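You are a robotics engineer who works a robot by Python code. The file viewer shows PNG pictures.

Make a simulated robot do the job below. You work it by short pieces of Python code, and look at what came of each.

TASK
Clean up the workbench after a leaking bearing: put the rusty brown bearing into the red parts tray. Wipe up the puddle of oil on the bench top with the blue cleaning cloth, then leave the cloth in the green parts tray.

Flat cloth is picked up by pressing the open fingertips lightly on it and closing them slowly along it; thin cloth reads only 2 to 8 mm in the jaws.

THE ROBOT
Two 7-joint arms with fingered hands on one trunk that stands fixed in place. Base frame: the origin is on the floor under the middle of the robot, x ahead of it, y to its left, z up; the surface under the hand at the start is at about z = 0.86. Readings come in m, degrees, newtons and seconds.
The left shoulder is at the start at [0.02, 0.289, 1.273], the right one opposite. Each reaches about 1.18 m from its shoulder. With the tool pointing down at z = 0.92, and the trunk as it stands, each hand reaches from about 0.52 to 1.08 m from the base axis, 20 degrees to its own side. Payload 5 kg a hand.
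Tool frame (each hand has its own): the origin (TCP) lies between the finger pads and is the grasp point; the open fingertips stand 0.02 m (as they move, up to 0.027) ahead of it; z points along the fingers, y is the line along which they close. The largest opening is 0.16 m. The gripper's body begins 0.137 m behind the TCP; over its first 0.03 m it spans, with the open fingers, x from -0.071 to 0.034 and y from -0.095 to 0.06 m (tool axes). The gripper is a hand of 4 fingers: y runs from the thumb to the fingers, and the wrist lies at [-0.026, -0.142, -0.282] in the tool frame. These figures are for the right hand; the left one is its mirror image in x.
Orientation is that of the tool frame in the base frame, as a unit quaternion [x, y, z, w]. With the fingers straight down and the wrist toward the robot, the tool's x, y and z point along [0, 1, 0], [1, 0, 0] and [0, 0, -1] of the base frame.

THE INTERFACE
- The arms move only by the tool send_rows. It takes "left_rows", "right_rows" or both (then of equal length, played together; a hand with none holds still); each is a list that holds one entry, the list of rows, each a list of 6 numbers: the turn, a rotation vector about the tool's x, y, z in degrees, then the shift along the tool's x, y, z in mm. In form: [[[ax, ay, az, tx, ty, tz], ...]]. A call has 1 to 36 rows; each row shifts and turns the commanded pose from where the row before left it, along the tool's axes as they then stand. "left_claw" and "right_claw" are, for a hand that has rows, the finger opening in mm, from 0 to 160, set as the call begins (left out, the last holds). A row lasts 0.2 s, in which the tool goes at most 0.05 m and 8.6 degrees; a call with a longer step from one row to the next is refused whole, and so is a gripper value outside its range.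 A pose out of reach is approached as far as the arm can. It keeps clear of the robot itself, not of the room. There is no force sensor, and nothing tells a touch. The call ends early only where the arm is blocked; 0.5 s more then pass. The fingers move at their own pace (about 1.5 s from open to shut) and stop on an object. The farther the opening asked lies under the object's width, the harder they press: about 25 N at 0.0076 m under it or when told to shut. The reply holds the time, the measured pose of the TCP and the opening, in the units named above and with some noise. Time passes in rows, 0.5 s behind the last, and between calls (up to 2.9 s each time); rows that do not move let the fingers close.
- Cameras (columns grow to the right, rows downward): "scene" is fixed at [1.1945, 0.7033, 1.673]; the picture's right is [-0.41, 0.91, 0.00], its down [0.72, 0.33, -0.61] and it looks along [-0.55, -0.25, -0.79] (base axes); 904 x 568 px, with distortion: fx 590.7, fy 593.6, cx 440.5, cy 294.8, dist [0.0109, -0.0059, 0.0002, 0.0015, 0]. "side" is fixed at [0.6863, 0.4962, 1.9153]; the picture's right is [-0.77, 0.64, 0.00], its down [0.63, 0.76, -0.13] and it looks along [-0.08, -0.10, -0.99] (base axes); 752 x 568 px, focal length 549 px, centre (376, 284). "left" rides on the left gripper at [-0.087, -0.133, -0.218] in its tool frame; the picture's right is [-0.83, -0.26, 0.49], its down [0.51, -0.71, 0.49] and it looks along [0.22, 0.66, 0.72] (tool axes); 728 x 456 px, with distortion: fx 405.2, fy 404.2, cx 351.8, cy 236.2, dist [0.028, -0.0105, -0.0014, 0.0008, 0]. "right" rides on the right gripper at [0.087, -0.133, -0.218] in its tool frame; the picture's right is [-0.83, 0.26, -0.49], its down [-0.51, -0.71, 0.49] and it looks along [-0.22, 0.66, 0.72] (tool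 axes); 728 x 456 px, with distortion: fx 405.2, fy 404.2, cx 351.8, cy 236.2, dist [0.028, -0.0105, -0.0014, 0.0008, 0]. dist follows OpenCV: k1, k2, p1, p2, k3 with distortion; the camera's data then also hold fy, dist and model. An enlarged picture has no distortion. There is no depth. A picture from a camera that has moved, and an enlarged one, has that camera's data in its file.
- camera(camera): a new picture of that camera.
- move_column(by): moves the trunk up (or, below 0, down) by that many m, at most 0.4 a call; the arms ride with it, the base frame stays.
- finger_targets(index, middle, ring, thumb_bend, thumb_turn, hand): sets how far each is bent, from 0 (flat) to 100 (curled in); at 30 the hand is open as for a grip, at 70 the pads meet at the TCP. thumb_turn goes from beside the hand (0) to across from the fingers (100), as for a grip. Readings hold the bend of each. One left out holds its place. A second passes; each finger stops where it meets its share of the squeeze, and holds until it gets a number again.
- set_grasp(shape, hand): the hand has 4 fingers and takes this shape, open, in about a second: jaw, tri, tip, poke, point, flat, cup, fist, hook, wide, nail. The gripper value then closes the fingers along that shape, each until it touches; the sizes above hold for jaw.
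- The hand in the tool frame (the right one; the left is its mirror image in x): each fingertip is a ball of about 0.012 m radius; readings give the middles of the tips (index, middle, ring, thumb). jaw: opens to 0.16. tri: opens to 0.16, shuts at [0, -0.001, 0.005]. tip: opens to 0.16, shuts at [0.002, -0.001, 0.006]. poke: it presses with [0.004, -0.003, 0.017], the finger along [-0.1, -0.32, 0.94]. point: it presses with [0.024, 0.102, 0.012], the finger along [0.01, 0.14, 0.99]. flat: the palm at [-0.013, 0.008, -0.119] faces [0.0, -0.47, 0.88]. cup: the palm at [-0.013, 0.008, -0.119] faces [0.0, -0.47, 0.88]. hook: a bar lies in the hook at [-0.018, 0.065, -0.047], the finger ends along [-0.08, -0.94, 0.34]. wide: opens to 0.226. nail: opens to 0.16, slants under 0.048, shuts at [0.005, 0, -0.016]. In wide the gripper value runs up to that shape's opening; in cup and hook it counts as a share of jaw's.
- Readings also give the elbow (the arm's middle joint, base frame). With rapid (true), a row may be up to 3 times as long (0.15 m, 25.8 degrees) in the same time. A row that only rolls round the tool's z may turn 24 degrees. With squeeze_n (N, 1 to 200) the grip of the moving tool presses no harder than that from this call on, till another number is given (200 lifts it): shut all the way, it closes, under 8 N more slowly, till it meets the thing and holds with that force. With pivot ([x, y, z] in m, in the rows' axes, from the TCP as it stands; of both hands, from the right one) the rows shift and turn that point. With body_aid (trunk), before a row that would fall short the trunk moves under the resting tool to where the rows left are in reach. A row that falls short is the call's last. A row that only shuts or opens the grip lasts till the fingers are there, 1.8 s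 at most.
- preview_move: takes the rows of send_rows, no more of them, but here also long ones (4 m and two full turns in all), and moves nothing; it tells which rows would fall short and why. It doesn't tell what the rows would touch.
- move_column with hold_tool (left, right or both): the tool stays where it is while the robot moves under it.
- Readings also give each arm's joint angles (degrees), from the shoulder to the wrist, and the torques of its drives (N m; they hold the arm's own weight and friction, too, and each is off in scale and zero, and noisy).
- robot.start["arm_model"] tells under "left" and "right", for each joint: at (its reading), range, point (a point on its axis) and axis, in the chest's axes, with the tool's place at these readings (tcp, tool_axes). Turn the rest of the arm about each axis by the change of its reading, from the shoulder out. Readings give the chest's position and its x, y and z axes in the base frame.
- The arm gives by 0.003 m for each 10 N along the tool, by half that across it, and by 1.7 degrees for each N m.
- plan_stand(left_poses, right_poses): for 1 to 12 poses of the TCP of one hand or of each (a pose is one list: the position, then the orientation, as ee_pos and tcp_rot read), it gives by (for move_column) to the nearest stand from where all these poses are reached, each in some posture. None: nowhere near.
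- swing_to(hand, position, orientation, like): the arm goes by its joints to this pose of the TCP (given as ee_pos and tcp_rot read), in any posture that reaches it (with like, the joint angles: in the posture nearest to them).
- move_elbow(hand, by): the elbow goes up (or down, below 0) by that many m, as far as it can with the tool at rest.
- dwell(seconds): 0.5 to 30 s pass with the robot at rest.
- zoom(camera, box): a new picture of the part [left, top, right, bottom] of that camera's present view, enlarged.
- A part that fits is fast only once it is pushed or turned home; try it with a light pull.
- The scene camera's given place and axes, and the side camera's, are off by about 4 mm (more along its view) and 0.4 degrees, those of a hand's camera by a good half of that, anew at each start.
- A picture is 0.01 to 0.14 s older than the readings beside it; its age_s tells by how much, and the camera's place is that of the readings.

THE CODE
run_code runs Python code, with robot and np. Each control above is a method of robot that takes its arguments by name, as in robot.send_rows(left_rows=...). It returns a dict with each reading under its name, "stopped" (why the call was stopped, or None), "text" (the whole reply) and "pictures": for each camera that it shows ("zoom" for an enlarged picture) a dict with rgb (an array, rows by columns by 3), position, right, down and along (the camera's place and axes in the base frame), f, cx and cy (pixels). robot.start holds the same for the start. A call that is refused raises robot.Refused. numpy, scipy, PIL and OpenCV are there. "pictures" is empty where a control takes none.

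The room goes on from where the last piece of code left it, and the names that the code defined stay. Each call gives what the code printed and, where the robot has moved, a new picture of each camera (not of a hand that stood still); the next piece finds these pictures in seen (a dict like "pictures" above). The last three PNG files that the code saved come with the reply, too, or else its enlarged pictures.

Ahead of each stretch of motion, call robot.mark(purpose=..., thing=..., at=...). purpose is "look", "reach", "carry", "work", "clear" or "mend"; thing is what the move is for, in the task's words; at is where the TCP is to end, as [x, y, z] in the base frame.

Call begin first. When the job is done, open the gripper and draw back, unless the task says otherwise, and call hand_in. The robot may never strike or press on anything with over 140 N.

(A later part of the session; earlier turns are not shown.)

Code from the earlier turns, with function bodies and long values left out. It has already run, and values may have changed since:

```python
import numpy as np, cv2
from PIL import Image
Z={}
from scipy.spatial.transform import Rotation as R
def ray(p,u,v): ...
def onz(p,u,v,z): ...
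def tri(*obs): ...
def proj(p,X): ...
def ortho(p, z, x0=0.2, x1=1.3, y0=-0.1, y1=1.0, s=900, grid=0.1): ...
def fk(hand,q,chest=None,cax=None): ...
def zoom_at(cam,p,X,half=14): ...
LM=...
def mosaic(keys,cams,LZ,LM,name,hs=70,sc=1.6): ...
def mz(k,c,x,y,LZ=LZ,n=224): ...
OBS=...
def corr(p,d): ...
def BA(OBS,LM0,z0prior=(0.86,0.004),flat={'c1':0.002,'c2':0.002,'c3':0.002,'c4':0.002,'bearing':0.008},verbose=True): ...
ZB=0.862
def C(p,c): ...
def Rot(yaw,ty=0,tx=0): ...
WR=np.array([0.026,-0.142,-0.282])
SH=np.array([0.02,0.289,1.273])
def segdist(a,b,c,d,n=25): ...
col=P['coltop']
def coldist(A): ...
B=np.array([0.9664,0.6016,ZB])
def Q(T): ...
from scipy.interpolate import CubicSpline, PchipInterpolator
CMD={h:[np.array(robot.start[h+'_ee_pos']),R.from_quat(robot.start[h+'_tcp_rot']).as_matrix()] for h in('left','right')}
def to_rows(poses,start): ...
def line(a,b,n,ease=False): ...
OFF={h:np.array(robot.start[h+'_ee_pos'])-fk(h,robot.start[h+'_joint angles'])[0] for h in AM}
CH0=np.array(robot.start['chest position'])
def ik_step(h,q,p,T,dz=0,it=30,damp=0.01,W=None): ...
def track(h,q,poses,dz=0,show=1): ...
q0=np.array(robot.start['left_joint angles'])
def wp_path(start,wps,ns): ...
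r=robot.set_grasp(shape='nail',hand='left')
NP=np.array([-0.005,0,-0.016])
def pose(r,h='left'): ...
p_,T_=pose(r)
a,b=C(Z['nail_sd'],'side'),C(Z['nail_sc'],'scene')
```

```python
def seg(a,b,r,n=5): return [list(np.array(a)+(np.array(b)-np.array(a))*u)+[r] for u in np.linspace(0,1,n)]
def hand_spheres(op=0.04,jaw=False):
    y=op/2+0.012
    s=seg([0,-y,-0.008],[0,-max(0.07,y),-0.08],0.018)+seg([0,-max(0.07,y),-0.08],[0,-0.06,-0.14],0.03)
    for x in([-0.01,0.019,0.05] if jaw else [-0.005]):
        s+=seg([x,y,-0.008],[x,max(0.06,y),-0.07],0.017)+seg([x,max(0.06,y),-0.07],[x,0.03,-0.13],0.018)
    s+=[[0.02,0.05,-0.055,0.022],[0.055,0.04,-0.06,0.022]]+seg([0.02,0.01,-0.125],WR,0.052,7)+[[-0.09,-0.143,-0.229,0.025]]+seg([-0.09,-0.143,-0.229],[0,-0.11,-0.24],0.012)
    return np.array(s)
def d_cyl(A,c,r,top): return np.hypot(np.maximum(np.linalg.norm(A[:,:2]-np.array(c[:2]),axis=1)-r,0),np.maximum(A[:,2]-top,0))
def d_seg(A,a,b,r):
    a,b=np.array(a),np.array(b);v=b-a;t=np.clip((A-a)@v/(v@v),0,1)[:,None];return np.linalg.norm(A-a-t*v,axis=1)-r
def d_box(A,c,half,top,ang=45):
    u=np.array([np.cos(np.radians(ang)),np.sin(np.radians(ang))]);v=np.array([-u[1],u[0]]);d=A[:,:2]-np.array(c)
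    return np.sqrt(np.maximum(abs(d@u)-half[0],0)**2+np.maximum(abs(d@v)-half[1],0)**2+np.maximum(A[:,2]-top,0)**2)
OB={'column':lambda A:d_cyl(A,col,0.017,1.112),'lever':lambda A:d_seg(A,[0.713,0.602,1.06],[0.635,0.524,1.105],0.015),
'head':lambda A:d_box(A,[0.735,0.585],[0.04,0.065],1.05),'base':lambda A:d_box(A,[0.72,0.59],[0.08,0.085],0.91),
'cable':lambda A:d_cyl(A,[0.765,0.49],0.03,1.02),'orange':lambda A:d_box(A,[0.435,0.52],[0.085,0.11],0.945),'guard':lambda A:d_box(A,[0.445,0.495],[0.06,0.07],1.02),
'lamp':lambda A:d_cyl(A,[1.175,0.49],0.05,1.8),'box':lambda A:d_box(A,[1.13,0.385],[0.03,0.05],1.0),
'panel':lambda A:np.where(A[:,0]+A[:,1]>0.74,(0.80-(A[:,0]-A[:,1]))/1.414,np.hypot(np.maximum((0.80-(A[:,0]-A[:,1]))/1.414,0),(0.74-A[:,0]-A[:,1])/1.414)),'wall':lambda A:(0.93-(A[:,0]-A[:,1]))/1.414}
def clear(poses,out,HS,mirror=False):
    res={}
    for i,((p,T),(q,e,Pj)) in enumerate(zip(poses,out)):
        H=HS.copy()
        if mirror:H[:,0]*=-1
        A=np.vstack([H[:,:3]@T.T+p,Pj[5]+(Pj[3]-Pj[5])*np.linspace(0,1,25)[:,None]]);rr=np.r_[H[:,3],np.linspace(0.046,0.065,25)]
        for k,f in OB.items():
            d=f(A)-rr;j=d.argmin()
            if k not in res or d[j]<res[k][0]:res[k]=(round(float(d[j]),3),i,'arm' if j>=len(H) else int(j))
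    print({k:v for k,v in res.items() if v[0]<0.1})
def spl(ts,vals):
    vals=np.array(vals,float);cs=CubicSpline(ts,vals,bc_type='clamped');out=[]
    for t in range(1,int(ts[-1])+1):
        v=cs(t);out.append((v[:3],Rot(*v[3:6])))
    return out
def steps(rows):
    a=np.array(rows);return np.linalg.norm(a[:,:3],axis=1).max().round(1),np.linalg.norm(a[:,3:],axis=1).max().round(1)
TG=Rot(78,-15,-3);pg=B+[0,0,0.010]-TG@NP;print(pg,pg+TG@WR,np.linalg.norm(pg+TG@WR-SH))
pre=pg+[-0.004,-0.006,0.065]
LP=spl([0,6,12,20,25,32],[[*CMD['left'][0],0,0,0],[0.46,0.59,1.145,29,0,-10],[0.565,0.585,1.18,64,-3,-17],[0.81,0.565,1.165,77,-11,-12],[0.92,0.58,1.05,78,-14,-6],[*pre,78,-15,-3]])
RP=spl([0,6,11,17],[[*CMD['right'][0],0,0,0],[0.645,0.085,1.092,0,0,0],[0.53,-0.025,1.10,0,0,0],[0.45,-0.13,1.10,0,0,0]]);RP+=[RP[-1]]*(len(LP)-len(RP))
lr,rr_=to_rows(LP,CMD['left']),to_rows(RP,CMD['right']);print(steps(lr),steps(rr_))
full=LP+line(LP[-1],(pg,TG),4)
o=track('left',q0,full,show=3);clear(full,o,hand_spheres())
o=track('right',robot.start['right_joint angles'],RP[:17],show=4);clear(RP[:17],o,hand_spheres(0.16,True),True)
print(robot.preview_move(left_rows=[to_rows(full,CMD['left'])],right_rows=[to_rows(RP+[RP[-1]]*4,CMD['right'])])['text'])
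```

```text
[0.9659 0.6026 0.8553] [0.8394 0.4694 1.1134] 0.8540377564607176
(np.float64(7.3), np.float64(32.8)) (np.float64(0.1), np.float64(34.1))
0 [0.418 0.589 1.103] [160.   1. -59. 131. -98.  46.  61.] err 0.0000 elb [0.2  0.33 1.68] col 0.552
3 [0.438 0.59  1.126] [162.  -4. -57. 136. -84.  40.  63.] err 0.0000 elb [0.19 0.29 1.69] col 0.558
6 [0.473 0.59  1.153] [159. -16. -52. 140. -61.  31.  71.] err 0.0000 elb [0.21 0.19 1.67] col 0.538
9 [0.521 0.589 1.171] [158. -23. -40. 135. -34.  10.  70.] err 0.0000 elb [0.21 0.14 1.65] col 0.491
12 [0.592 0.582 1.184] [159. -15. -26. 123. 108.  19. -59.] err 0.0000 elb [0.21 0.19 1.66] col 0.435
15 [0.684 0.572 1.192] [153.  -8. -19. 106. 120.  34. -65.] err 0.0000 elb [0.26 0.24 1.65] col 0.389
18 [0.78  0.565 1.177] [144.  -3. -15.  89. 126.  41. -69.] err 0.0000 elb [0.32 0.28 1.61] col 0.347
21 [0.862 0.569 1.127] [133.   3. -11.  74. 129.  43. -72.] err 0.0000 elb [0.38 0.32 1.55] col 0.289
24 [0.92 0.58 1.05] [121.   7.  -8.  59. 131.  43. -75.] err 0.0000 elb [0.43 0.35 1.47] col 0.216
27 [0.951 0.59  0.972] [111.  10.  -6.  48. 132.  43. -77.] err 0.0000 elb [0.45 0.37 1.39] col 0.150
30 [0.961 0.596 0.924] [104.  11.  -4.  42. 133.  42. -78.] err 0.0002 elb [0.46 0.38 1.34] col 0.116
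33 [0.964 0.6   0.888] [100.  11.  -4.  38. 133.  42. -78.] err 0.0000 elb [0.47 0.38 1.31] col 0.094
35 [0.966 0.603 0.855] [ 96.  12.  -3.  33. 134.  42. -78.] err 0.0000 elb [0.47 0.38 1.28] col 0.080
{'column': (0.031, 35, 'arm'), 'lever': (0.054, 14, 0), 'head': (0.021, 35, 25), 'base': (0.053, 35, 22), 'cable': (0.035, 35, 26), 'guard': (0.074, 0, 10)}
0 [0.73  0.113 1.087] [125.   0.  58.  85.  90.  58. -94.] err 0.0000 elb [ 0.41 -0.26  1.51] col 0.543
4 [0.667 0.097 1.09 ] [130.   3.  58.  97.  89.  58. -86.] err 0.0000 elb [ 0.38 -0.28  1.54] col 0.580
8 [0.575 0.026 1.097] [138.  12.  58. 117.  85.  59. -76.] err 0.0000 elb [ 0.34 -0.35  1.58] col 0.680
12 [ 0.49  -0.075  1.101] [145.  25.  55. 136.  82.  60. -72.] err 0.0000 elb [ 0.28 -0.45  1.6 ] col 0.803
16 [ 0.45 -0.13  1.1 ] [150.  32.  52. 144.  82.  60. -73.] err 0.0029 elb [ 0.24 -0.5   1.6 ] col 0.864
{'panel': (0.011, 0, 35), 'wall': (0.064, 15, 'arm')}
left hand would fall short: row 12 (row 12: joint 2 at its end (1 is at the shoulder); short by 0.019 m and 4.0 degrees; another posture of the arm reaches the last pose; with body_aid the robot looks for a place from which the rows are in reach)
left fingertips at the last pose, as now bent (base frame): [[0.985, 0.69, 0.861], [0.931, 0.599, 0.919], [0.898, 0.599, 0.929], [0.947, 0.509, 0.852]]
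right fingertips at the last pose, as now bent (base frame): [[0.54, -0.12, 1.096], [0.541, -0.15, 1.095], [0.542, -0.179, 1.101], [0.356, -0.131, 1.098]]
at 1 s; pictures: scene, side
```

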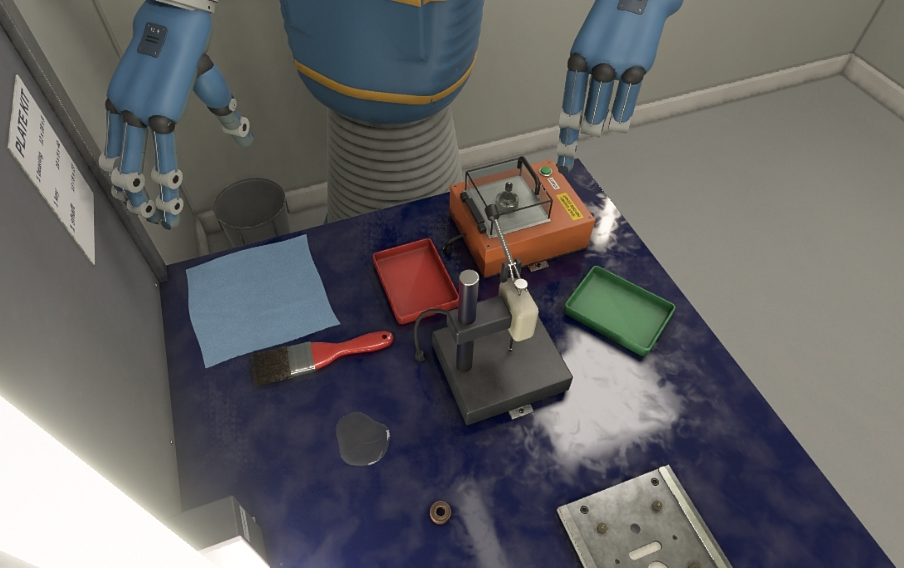

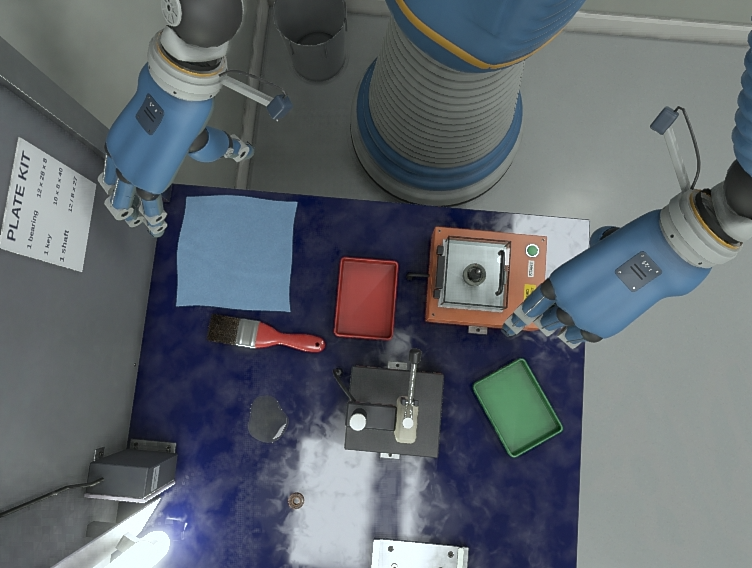

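```python
q0=np.array(r['left_joint angles'])
def swingpath(q0,q1,n=24,h='left',dz=0):
    poses=[];out=[]
    for u in np.linspace(0,1,n+1):
        q=q0+(q1-q0)*u;t,T,Pj,A=fk(h,q,CH0+[0,0,dz]);poses.append((t+OFF[h],T));out.append((q,0,Pj+OFF[h]))
    return poses,out
for tgt,TT in[((0.90,0.57,1.12),Rot(72,-12,-6)),((0.93,0.58,1.02),Rot(76,-14,-4)),(pre,TG)]:
    q1,e=ik_step('left',[115,10,-8,55,-48,-40,100],np.array(tgt),TT);print(tgt,q1.round(0),e)
    ps,o=swingpath(q0,q1);print(np.array([p for p,T in ps[::3]]).round(3).tolist());clear(ps,o,hand_spheres(0.16))
```

```text
(0.9, 0.57, 1.12) [130.   8.  -8.  65. -48. -43.  97.] 2.5801911344472658e-05
[[0.417, 0.589, 1.101], [0.493, 0.646, 1.106], [0.574, 0.683, 1.116], [0.654, 0.699, 1.127], [0.728, 0.697, 1.137], [0.791, 0.681, 1.141], [0.841, 0.652, 1.14], [0.877, 0.615, 1.132], [0.9, 0.57, 1.12]]
{'column': (0.005, 18, 0), 'lever': (0.034, 15, 0), 'head': (0.053, 19, 0), 'cable': (0.095, 21, 0), 'guard': (0.085, 0, 10)}
(0.93, 0.58, 1.02) [118.   9.  -8.  57. -47. -41. 102.] 1.1132525434644138e-05
[[0.417, 0.589, 1.101], [0.498, 0.651, 1.101], [0.585, 0.689, 1.104], [0.673, 0.704, 1.104], [0.753, 0.701, 1.1], [0.82, 0.683, 1.09], [0.873, 0.655, 1.072], [0.909, 0.62, 1.049], [0.93, 0.58, 1.02]]
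{'column': (-0.001, 17, 5), 'lever': (0.007, 14, 0), 'head': (-0.001, 17, 0), 'cable': (0.063, 19, 0), 'guard': (0.085, 0, 10)}
[0.9619 0.5966 0.9203] [104.  11.  -5.  41. -45. -42. 102.] 1.0873874347581322e-05
[[0.417, 0.589, 1.101], [0.509, 0.66, 1.097], [0.61, 0.701, 1.093], [0.71, 0.715, 1.083], [0.8, 0.707, 1.065], [0.872, 0.686, 1.039], [0.923, 0.657, 1.005], [0.952, 0.627, 0.965], [0.962, 0.597, 0.92]]
{'column': (0.019, 15, 5), 'lever': (0.021, 13, 5), 'head': (-0.013, 12, 0), 'base': (0.065, 19, 0), 'cable': (0.068, 18, 5), 'guard': (0.085, 0, 10)}
at 1 s; pictures: none, as the robot has not moved
```

```python
tgt=np.array([0.82,0.57,1.20]);TT=Rot(70,-10,-8)
q1,e=ik_step('left',[135,8,-10,75,-48,-40,100],tgt,TT);print(q1.round(0),e)
ps,o=swingpath(q0,q1);print(np.array([p for p,T in ps[::3]]).round(3).tolist());clear(ps,o,hand_spheres(0.16))
r=robot.swing_to(hand='left',position=list(tgt),orientation=list(Q(TT)),like=[float(x) for x in q1]);print(r['text'])
CMD['left']=[tgt,TT]
```

```text
[144.   5. -11.  81. -51. -41.  96.] 0.00010675312824327783
[[0.417, 0.589, 1.101], [0.481, 0.637, 1.109], [0.548, 0.669, 1.124], [0.614, 0.686, 1.142], [0.674, 0.687, 1.161], [0.725, 0.675, 1.177], [0.767, 0.65, 1.189], [0.799, 0.615, 1.197], [0.82, 0.57, 1.2]]
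{'column': (0.051, 20, 0), 'lever': (0.059, 16, 0), 'head': (0.094, 15, 0), 'guard': (0.085, 0, 10)}
clock: 5.2
left_ee_pos: [0.8203, 0.5701, 1.2005]
left_tcp_rot: [0.166, 0.98, 0.053, 0.097]
left_grip_width: 0.1599
left_shape: nail
left_bend: [30.0, 93.0, 95.0, 30.0, 97.0]
left_fingertips: [[-0.0015, 0.0904, 0.0044], [0.0163, -0.0057, -0.074], [0.0458, -0.0105, -0.0867], [0.0001, -0.0933, 0.0033]]
left_joint angles: [144.4, 4.5, -11.9, 81.5, -49.7, -40.2, 95.7]
left_joint torques: [66.31, -9.18, -1.65, -28.93, -2.52, 0.56, 0.16]
left_elbow: [0.3062, 0.3304, 1.616]
right_ee_pos: [0.733, 0.1138, 1.0864]
right_tcp_rot: [0.707, 0.707, -0.001, 0.0]
right_grip_width: 0.1599
right_shape: jaw
right_bend: [30.0, 30.0, 30.0, 30.0, 97.0]
right_fingertips: [[0.0108, 0.091, 0.0051], [-0.0185, 0.0918, 0.005], [-0.0478, 0.0933, 0.0003], [-0.0005, -0.0927, 0.0036]]
right_joint angles: [125.0, 0.1, 57.6, 85.4, 90.1, 57.5, -94.1]
right_joint torques: [44.14, 4.48, 17.28, -15.5, -3.31, -0.16, 0.25]
right_elbow: [0.3967, -0.2613, 1.5141]
trunk travel left (down, up): [-0.275, 0.415]
chest position: [0.0114, 0.002, 1.2735]
chest axes: [[1.0, 0.0, -0.0084], [0.0, 1.0, -0.0026], [0.0084, 0.0026, 1.0]]
at 5 s; pictures: scene, left, side
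```

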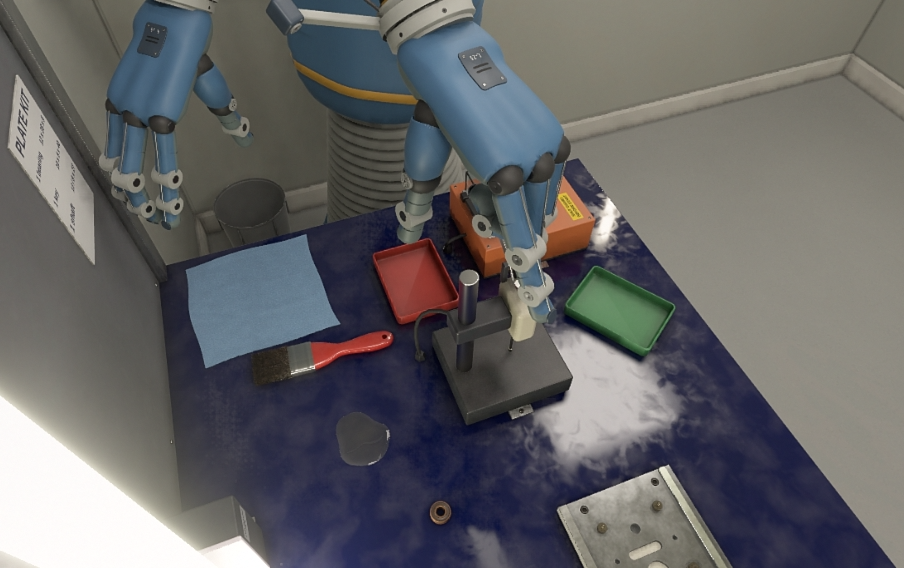

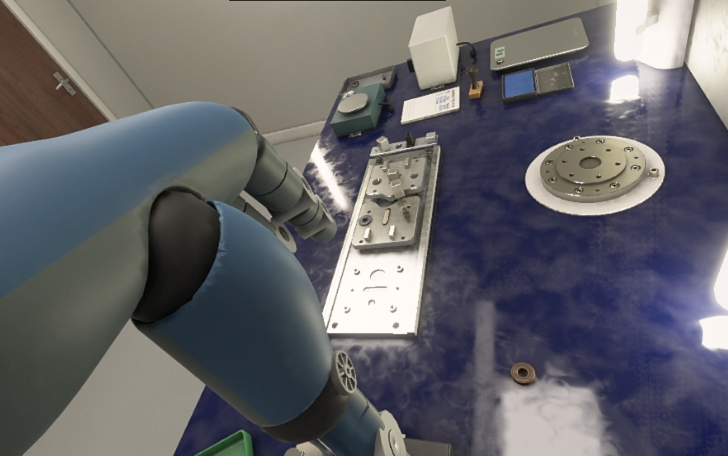

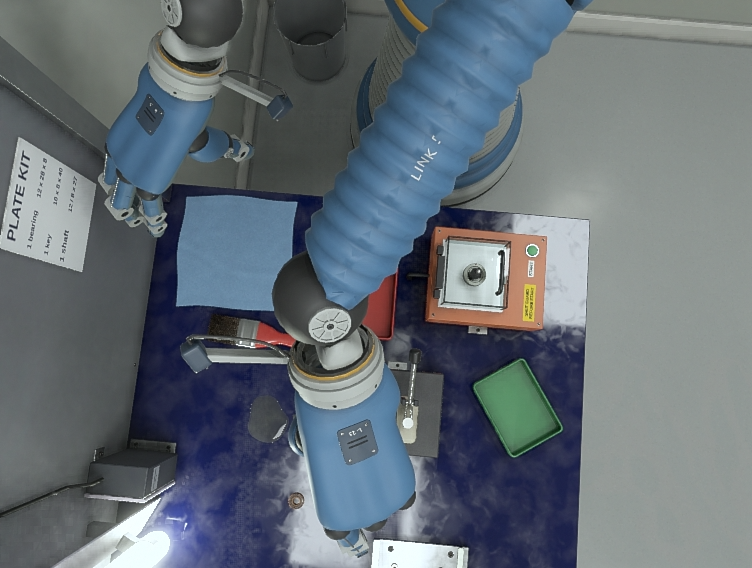

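```python
L1=seen['left']
Z['lb1']=robot.zoom(camera='left',box=[462,335,584,411])['pictures']['zoom']
Z['lfar']=robot.zoom(camera='left',box=[320,0,720,340])['pictures']['zoom']
print(proj(C(Z['lb1'],'left'),[0.9664,0.6016,0.870]))
```

```text
[[369.6436 225.6505]]
at 5 s; pictures: 087_zoom.png, 088_zoom.png
```

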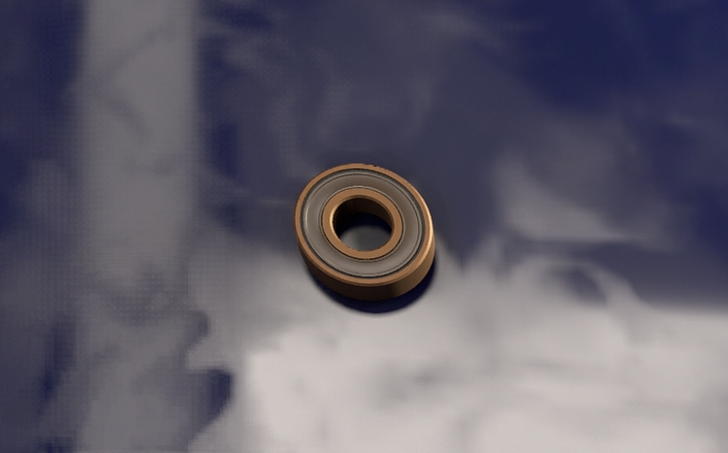

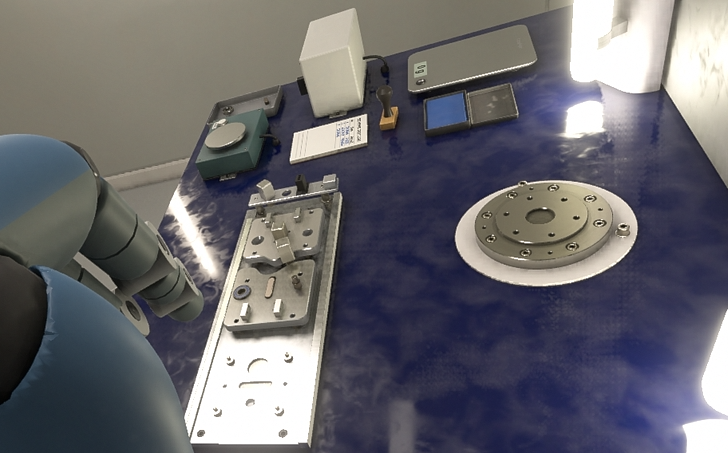

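```python
OBS+=[('bearing','left',Z['lb1'],362,224)]
D,P,z0=BA(OBS,LM,verbose=False);print(P['bearing'],z0)
B=np.array([*P['bearing'][:2],ZB])
pg=B+[0,0,0.010]-TG@NP;pre=pg+[-0.002,-0.002,0.04]
LP=spl([0,7,15],[[*CMD['left'][0],70,-10,-8],[0.925,0.585,1.075,75,-13,-5],[*pre,78,-15,-3]])
RP=spl([0,6,11,15],[[*CMD['right'][0],0,0,0],[0.635,0.075,1.092,0,0,0],[0.525,-0.045,1.10,0,0,0],[0.48,-0.10,1.10,0,0,0]])
lr,rr_=to_rows(LP,CMD['left']),to_rows(RP,CMD['right']);print(steps(lr),steps(rr_))
full=LP+line(LP[-1],(pg,TG),4)
o=track('left',r['left_joint angles'],full,show=6);clear(full,o,hand_spheres());clear(LP[:6],o[:6],hand_spheres(0.16))
o=track('right',r['right_joint angles'],RP,show=7);clear(RP,o,hand_spheres(0.16,True),True)
pv=robot.preview_move(left_rows=[to_rows(full,CMD['left'])],right_rows=[to_rows(RP+[RP[-1]]*4,CMD['right'])])['text'];print(pv)
if 'every row is in reach' in pv:
    r=robot.send_rows(left_rows=[lr],right_rows=[rr_],left_claw=40);print(r['text'])
    CMD['left']=list(LP[-1]);CMD['right']=list(RP[-1]);print(CMD['left'][0])
```

```text
[0.9657 0.6017 0.8713] 0.8634061329822699
(np.float64(1.2), np.float64(33.8)) (np.float64(0.1), np.float64(34.1))
0 [0.824 0.57  1.197] [143.   5. -11.  80. -49. -41.  95.] err 0.0002 elb [0.32 0.34 1.6 ] col 0.358
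6 [0.925 0.585 1.075] [122.   8.  -8.  57. -45. -44.  97.] err 0.0000 elb [0.42 0.36 1.48] col 0.236
12 [0.963 0.599 0.912] [103.  10.  -6.  40. -43. -42. 101.] err 0.0000 elb [0.46 0.38 1.33] col 0.107
18 [0.965 0.603 0.855] [ 96.  11.  -6.  34. -43. -41. 101.] err 0.0002 elb [0.47 0.38 1.28] col 0.080
{'column': (0.032, 18, 'arm'), 'lever': (0.06, 18, 'arm'), 'head': (0.02, 18, 25), 'base': (0.052, 18, 22), 'cable': (0.034, 18, 26)}
{'column': (0.07, 2, 0), 'head': (0.099, 5, 0)}
0 [0.729 0.112 1.087] [125.   0.  58.  85.  90.  58. -94.] err 0.0000 elb [ 0.41 -0.26  1.51] col 0.544
7 [0.588 0.031 1.096] [137.  11.  57. 115.  86.  58. -78.] err 0.0000 elb [ 0.35 -0.34  1.58] col 0.669
14 [ 0.48 -0.1   1.1 ] [147.  28.  54. 139.  81.  60. -72.] err 0.0001 elb [ 0.27 -0.47  1.6 ] col 0.828
{'panel': (0.011, 0, 35), 'wall': (0.068, 14, 'arm')}
every row is in reach
left fingertips at the last pose, as now bent (base frame): [[0.985, 0.691, 0.856], [0.93, 0.6, 0.922], [0.898, 0.601, 0.926], [0.948, 0.511, 0.848]]
right fingertips at the last pose, as now bent (base frame): [[0.57, -0.089, 1.096], [0.571, -0.119, 1.095], [0.572, -0.148, 1.101], [0.386, -0.1, 1.098]]
clock: 8.7
left_ee_pos: [0.9628, 0.5998, 0.8933]
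left_tcp_rot: [0.101, 0.986, 0.009, 0.13]
left_grip_width: 0.0394
left_shape: nail
left_bend: [70.0, 93.0, 95.0, 43.0, 100.0]
left_fingertips: [[-0.0039, 0.0325, -0.0148], [0.0163, -0.0057, -0.074], [0.045, -0.0109, -0.0877], [-0.0026, -0.0335, -0.0165]]
left_joint angles: [100.9, 10.3, -7.7, 38.8, -41.6, -40.6, 100.5]
left_joint torques: [86.37, -4.2, -2.71, -27.27, -2.56, 0.8, 0.19]
left_elbow: [0.4559, 0.3711, 1.3247]
right_ee_pos: [0.4802, -0.1012, 1.0995]
right_tcp_rot: [0.707, 0.707, 0.0, 0.0]
right_grip_width: 0.16
right_shape: jaw
right_bend: [30.0, 30.0, 30.0, 30.0, 97.0]
right_fingertips: [[0.0108, 0.091, 0.0051], [-0.0185, 0.0918, 0.005], [-0.0478, 0.0933, 0.0003], [-0.0005, -0.0927, 0.0036]]
right_joint angles: [147.0, 27.8, 53.2, 139.7, 80.4, 59.3, -71.1]
right_joint torques: [28.76, -3.53, 15.93, -11.23, -3.27, 1.56, 0.08]
right_elbow: [0.2603, -0.472, 1.6057]
left joints allow a turn about the tool's z of: [60.0, -10.0]
right joints allow a turn about the tool's z of: [320.0, -60.0]
trunk travel left (down, up): [-0.275, 0.415]
chest position: [0.0104, 0.0013, 1.2732]
chest axes: [[1.0, -0.0001, -0.0082], [0.0, 1.0, -0.0014], [0.0082, 0.0014, 1.0]]
[0.9632 0.6006 0.8953]
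at 9 s; pictures: scene, right, left, side
```

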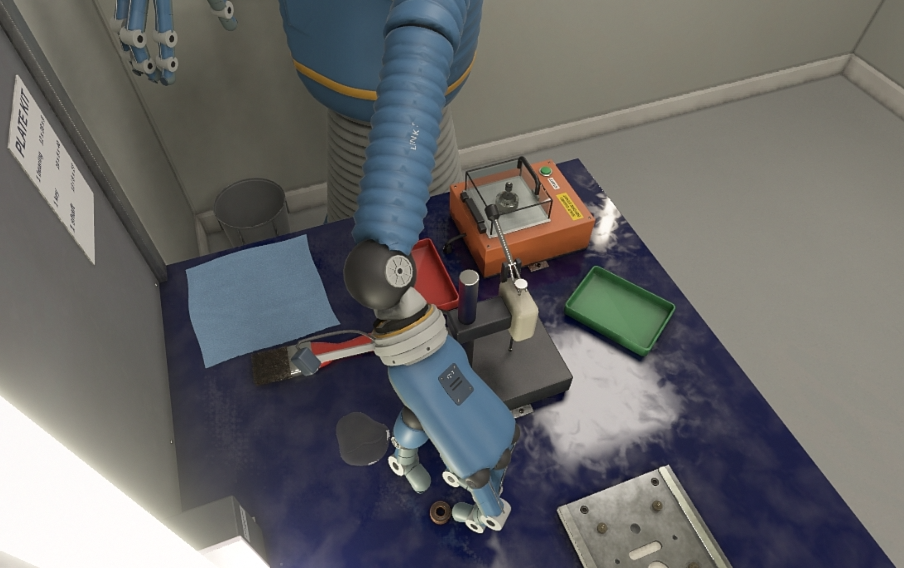

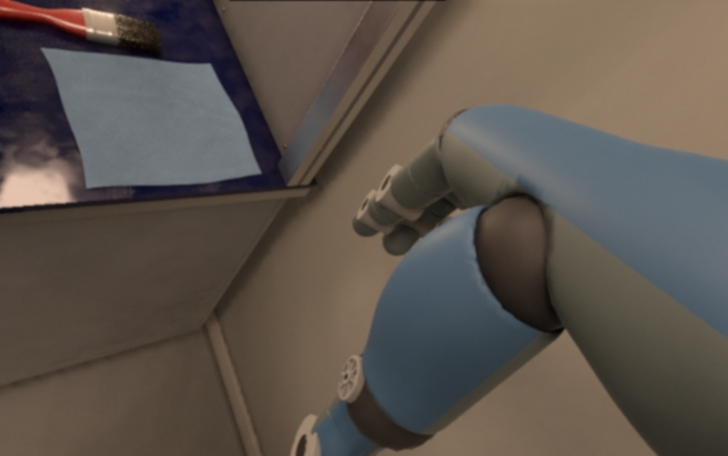

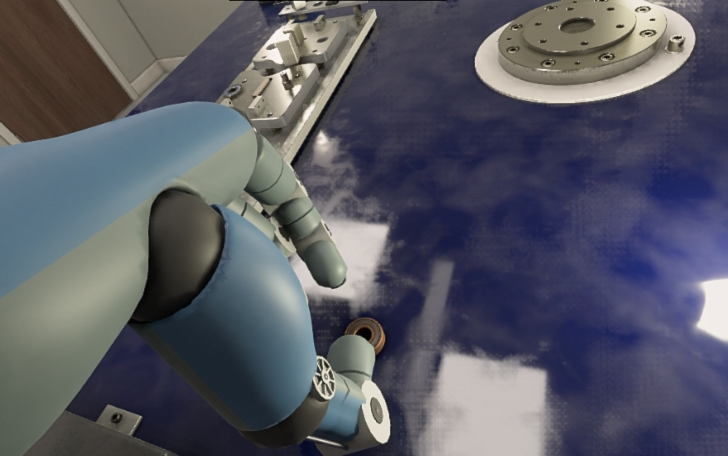

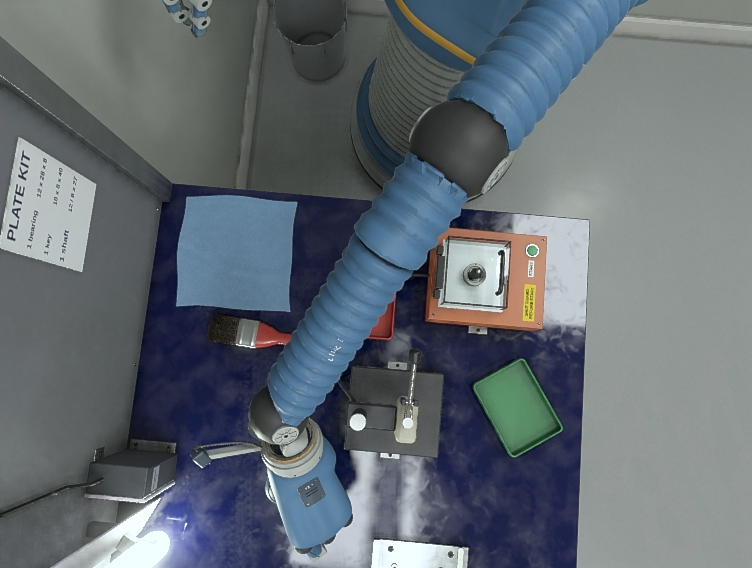

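```python
Z['lb2']=robot.zoom(camera='left',box=[270,250,450,380])['pictures']['zoom']
Z['sb2']=robot.zoom(camera='scene',box=[380,450,530,545])['pictures']['zoom']
def tips(r,h='left'):
    p,T=pose(r,h);return np.array(r[h+'_fingertips'])@T.T+p
tp=tips(r);print(tp)
def overlay(z,c,balls=[],rings=[],name='o.png'):
    zc=C(z,c) if c else z;im=np.ascontiguousarray(z['rgb']).copy()
    for X,rad in balls:
        u,v=proj(zc,X)[0];d=(X-zc['position'])@zc['along'];cv2.circle(im,(int(u),int(v)),int(rad*zc['f']/d),(255,255,0),1)
    for X,rad in rings:
        a=np.linspace(0,2*np.pi,60);uv=proj(zc,X+rad*np.stack([np.cos(a),np.sin(a),0*a],1));cv2.polylines(im,[np.round(uv).astype(np.int32)],True,(0,255,0),1)
    Image.fromarray(im).save(name)
overlay(Z['lb2'],'left',[(tp[0],0.012),(tp[3],0.012)],[(P['bearing'],0.014),(P['bearing'],0.006)],'o1.png')
overlay(Z['sb2'],'scene',[(tp[0],0.012),(tp[3],0.012)],[(P['bearing'],0.014),(P['bearing'],0.006)],'o2.png')
```

```text
[[0.9691 0.631  0.91  ]
 [0.9271 0.5981 0.9604]
 [0.8954 0.5989 0.9661]
 [0.9544 0.5666 0.9084]]
at 9 s; pictures: o1.png, o2.png
```

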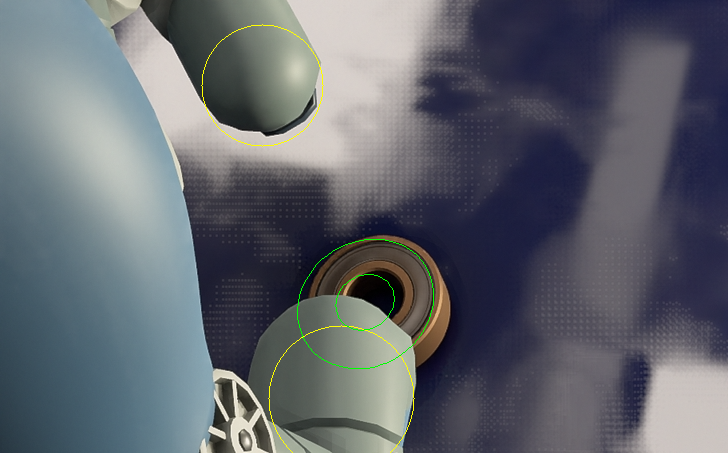

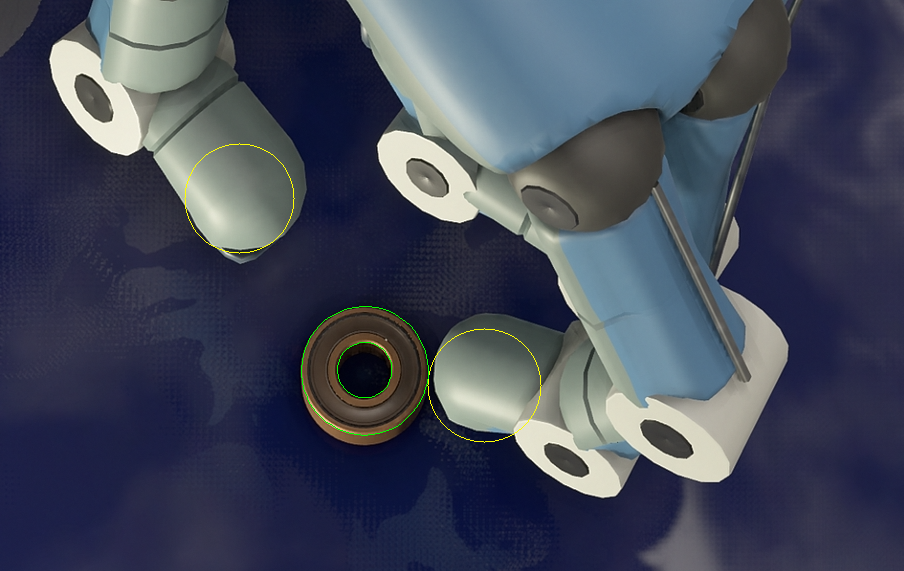

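```python
mid=(tp[0]+tp[3])/2
goal=CMD['left'][0]+np.array([0.9667,0.6012,0.8737])-mid;print(mid,goal)
p0=CMD['left'][0]
LP=[(p0+(goal-p0)*np.array([a,a,b]),TG) for a,b in[(0.3,0.15),(0.75,0.42),(1,0.68),(1,0.85),(1,0.94),(1,1)]]
def brief(r,h='left'):
    p,T=pose(r,h);print('stopped',r['stopped'],'t',r['clock'],'pos',p,'err mm',((p-CMD[h][0])*1000).round(1),'rot err',np.degrees(R.from_matrix(T@CMD[h][1].T).as_rotvec()).round(2))
    print(' width',r[h+'_grip_width'],'bend',r[h+'_bend'],'tips',r[h+'_fingertips']);print(' q',r[h+'_joint angles'],'tau',r[h+'_joint torques']);print(' tips base',tips(r,h).round(4).tolist(),'chest',r['chest position'])
def go(LP,claw=None,h='left',**kw):
    rows=to_rows(LP,CMD[h]);a={h+'_rows':[rows]}
    if claw is not None:a[h+'_claw']=claw
    r=robot.send_rows(**a,**kw);CMD[h]=list(LP[-1]);brief(r,h)
    if r['stopped']:print(r['text'])
    return r
brief(r)
r=go(LP)
Z['lb3']=robot.zoom(camera='left',box=[270,250,450,380])['pictures']['zoom']
Z['sb3']=robot.zoom(camera='scene',box=[380,460,530,555])['pictures']['zoom']
```

```text
[0.9617 0.5988 0.9092] [0.9681 0.603  0.8597]
stopped None t 8.7 pos [0.9628 0.5998 0.8933] err mm [-0.4 -0.8 -2. ] rot err [-0.32  0.32 -0.14]
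 width 0.0394 bend [70.0, 93.0, 95.0, 43.0, 100.0] tips [[-0.0039, 0.0325, -0.0148], [0.0163, -0.0057, -0.074], [0.045, -0.0109, -0.0877], [-0.0026, -0.0335, -0.0165]]
 q [100.9, 10.3, -7.7, 38.8, -41.6, -40.6, 100.5] tau [86.37, -4.2, -2.71, -27.27, -2.56, 0.8, 0.19]
 tips base [[0.9691, 0.631, 0.91], [0.9271, 0.5981, 0.9604], [0.8954, 0.5989, 0.9661], [0.9544, 0.5666, 0.9084]] chest [0.0104, 0.0013, 1.2732]
stopped None t 10.9 pos [0.9687 0.6016 0.8581] err mm [ 0.6 -1.4 -1.6] rot err [-0.32  0.32 -0.14]
 width 0.0394 bend [70.0, 93.0, 95.0, 43.0, 100.0] tips [[-0.0039, 0.0325, -0.0148], [0.0163, -0.0057, -0.074], [0.045, -0.0109, -0.0877], [-0.0026, -0.0335, -0.0165]]
 q [95.1, 10.8, -6.8, 31.6, -40.3, -41.9, 99.2] tau [87.67, -2.41, -2.58, -27.7, -2.54, 0.85, 0.1]
 tips base [[0.975, 0.6328, 0.8748], [0.933, 0.5999, 0.9252], [0.9013, 0.6007, 0.9309], [0.9603, 0.5684, 0.8732]] chest [0.0104, 0.0013, 1.2731]
at 11 s; pictures: scene, left, side, 095_zoom.png, 096_zoom.png
```

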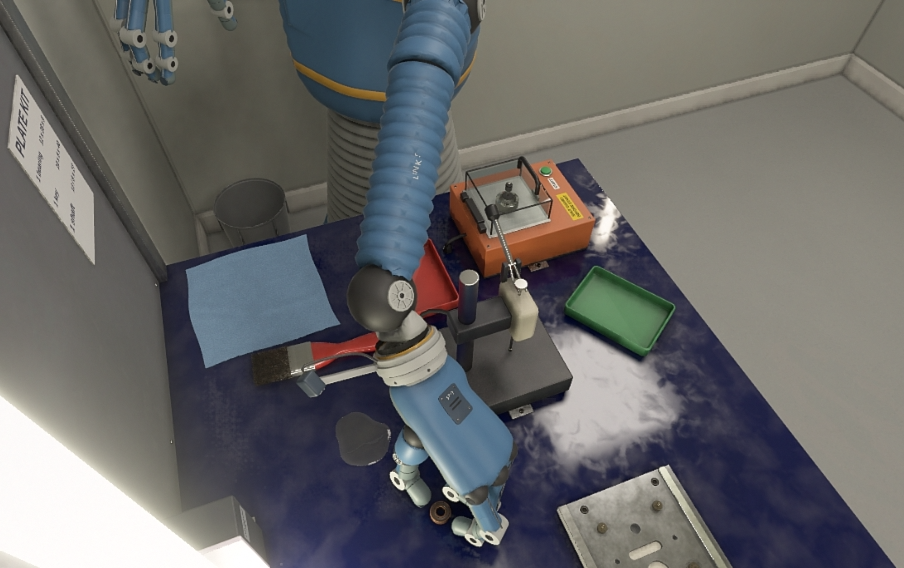

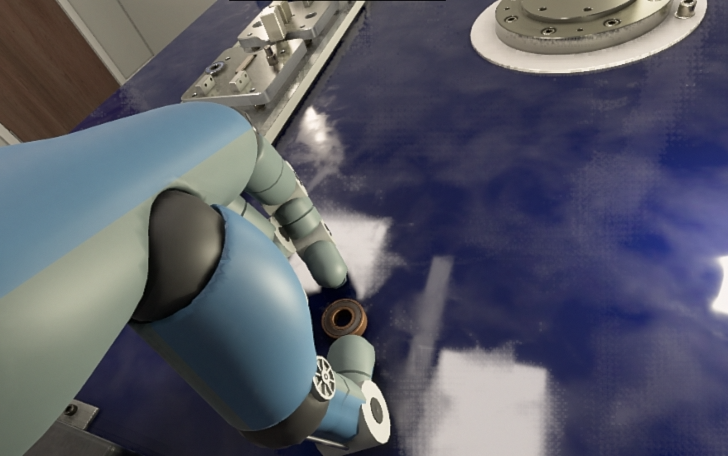

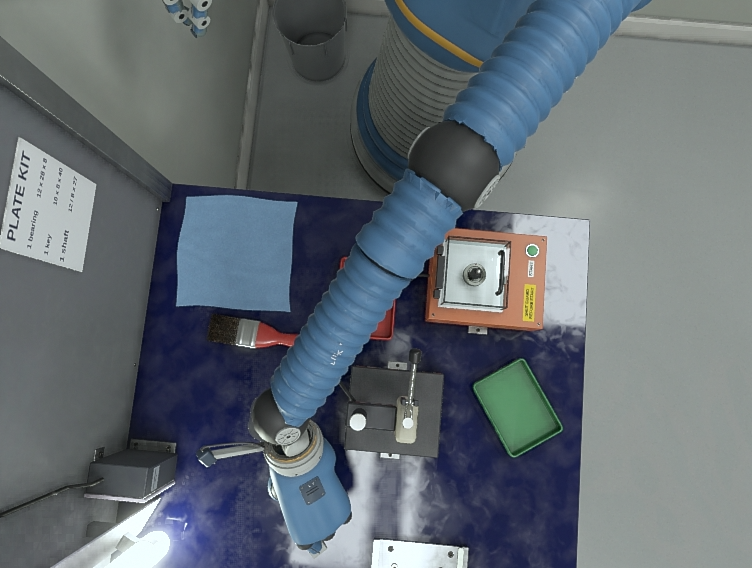

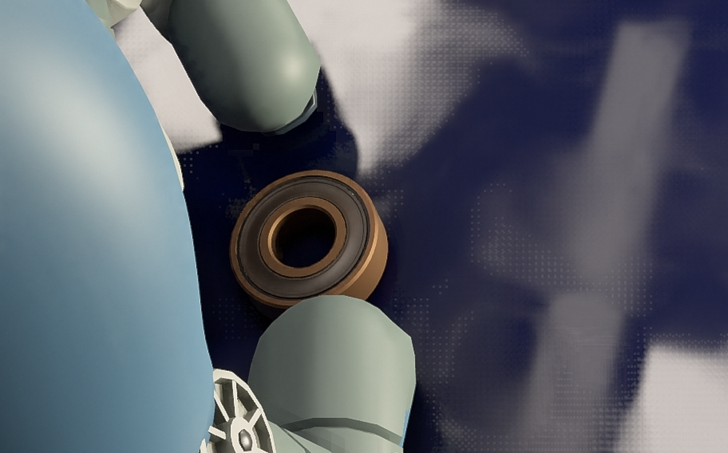

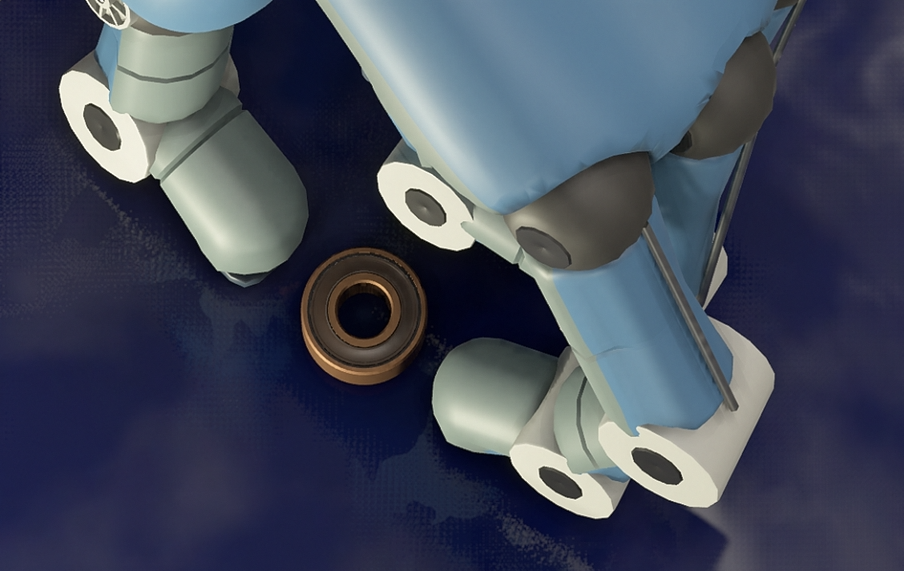

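```python
OBS2=OBS+[('bearing','left',Z['lb3'],303.5,236),('bearing','left',Z['lb2'],373,297)]
D2,P2,z2=BA(OBS2,LM,verbose=False);print(P2['bearing'],z2,D2['left'])
print(tri((Z['lb3'],303.5,236),(Z['lb1'],362,224)),tri((C(Z['lb3'],'left'),303.5,236),(C(Z['sb3'],'scene'),363.5,311)))
tp=tips(r)
zc=C(Z['lb3'],'left')
ims=[]
for zz in(0.866,0.871):
    X=onz(zc,303.5,236,zz);print(X)
    overlay(Z['lb3'],'left',[(tp[0],0.012),(tp[3],0.012)],[(X,0.014),(X,0.006),(X-[0,0,0.008],0.014)],'t.png');ims.append(np.array(Image.open('t.png').crop((200,140,420,340)).resize((660,600),Image.BICUBIC)))
Image.fromarray(np.hstack(ims)).save('t.png')
```

```text
[0.9664 0.6019 0.871 ] 0.8630586257775155 [ 0.0003  0.0005 -0.0008  0.0013 -0.0019  0.0001]
(array([0.9647, 0.601 , 0.8715]), [0.0004, 0.0004]) (array([0.9661, 0.6016, 0.8719]), [0.0001, 0.0001])
[0.966  0.6057 0.866 ]
[0.966  0.6023 0.871 ]
at 11 s; pictures: t.png
```

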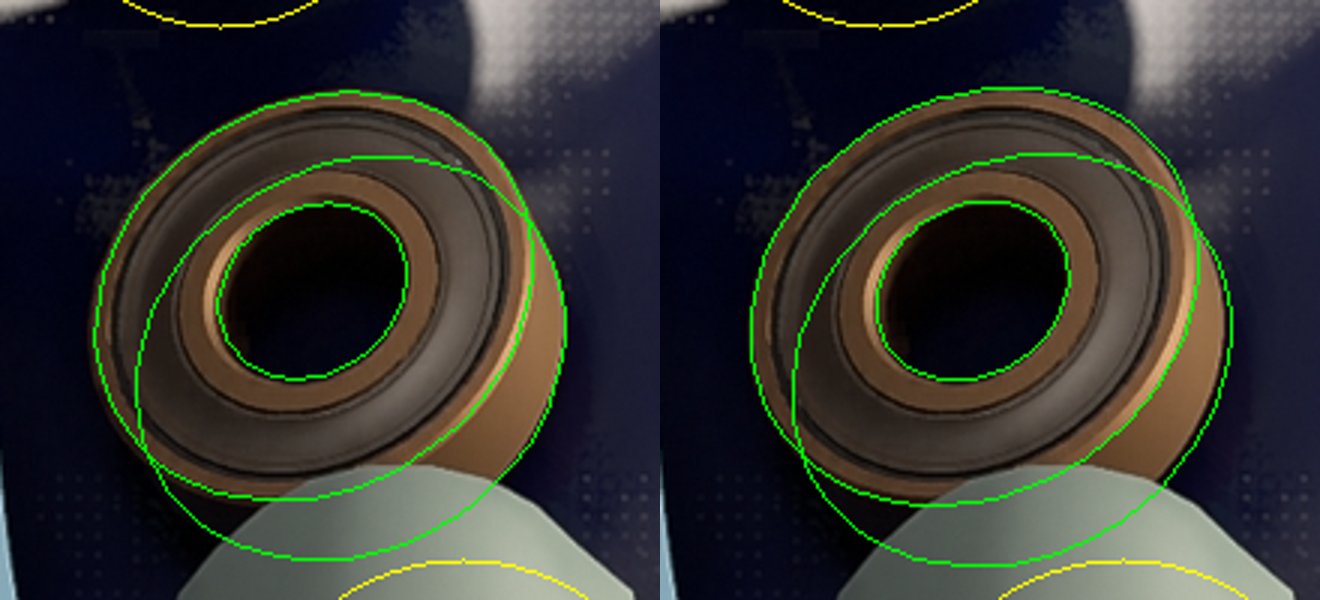

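```python
p0=CMD['left'][0]
r=go([(p0+[0,0.0003,-0.0015],TG),(p0+[0,0.0005,-0.003],TG)])
```

```text
stopped None t 12.1 pos [0.9685 0.6033 0.8579] err mm [ 0.4 -0.2  1.2] rot err [-0.32  0.32 -0.14]
 width 0.0396 bend [70.0, 93.0, 95.0, 43.0, 100.0] tips [[-0.0039, 0.0325, -0.0148], [0.0163, -0.0057, -0.074], [0.045, -0.0109, -0.0877], [-0.0032, -0.0339, -0.0178]]
 q [94.9, 10.9, -6.7, 31.4, -40.2, -41.9, 99.0] tau [83.63, -2.2, -2.03, -26.77, -2.29, 0.74, 0.12]
 tips base [[0.9748, 0.6345, 0.8746], [0.9328, 0.6016, 0.925], [0.9011, 0.6024, 0.9307], [0.9603, 0.5696, 0.8744]] chest [0.0101, 0.0012, 1.2732]
at 12 s; pictures: scene, side
```

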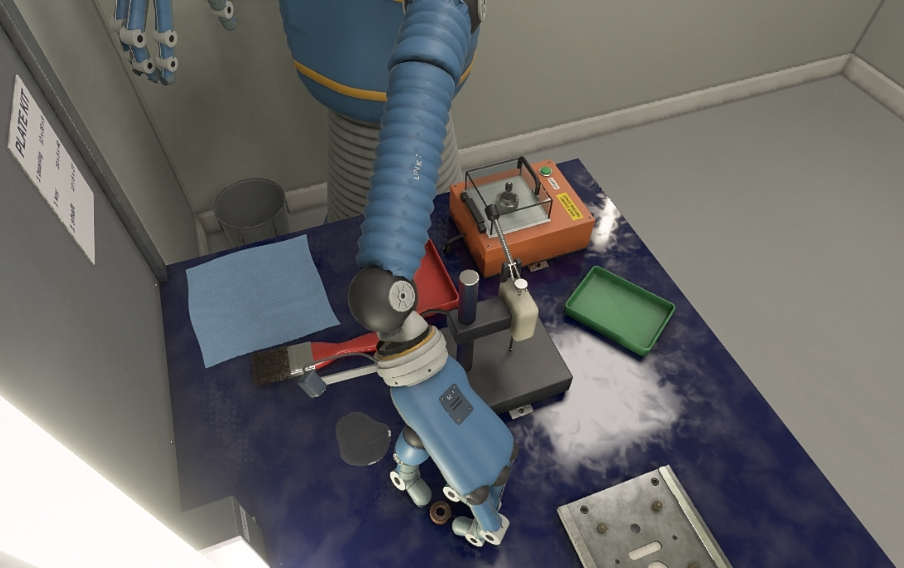

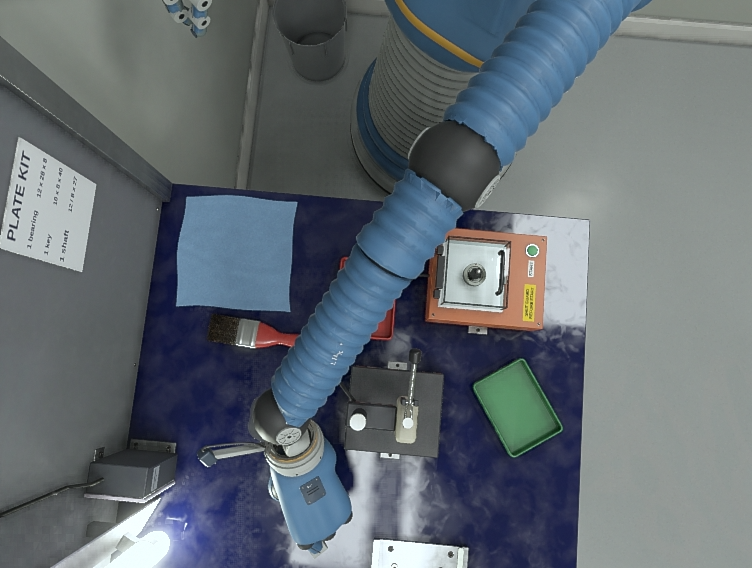

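```python
r=go([tuple(CMD['left'])],claw=0,squeeze_n=7)
Z['lb4']=robot.zoom(camera='left',box=[270,250,450,380])['pictures']['zoom']
Z['sb4']=robot.zoom(camera='scene',box=[380,460,530,555])['pictures']['zoom']
```

```text
stopped None t 14.0 pos [0.9686 0.6037 0.858 ] err mm [0.5 0.2 1.3] rot err [-0.33  0.32 -0.02]
 width 0.0182 bend [73.0, 97.0, 99.0, 51.0, 100.0] tips [[-0.0059, 0.0199, -0.0149], [0.0153, -0.0057, -0.0839], [0.0445, -0.009, -0.0963], [-0.0027, -0.0261, -0.017]]
 q [94.9, 10.9, -6.7, 31.3, -40.2, -41.9, 99.0] tau [83.37, -2.83, -2.16, -25.62, -2.27, 0.7, 0.11]
 tips base [[0.9742, 0.6221, 0.8748], [0.9313, 0.6019, 0.9349], [0.8999, 0.6046, 0.9393], [0.9617, 0.5777, 0.874]] chest [0.01, 0.0011, 1.2732]
at 14 s; pictures: scene, left, side, 101_zoom.png, 102_zoom.png
```

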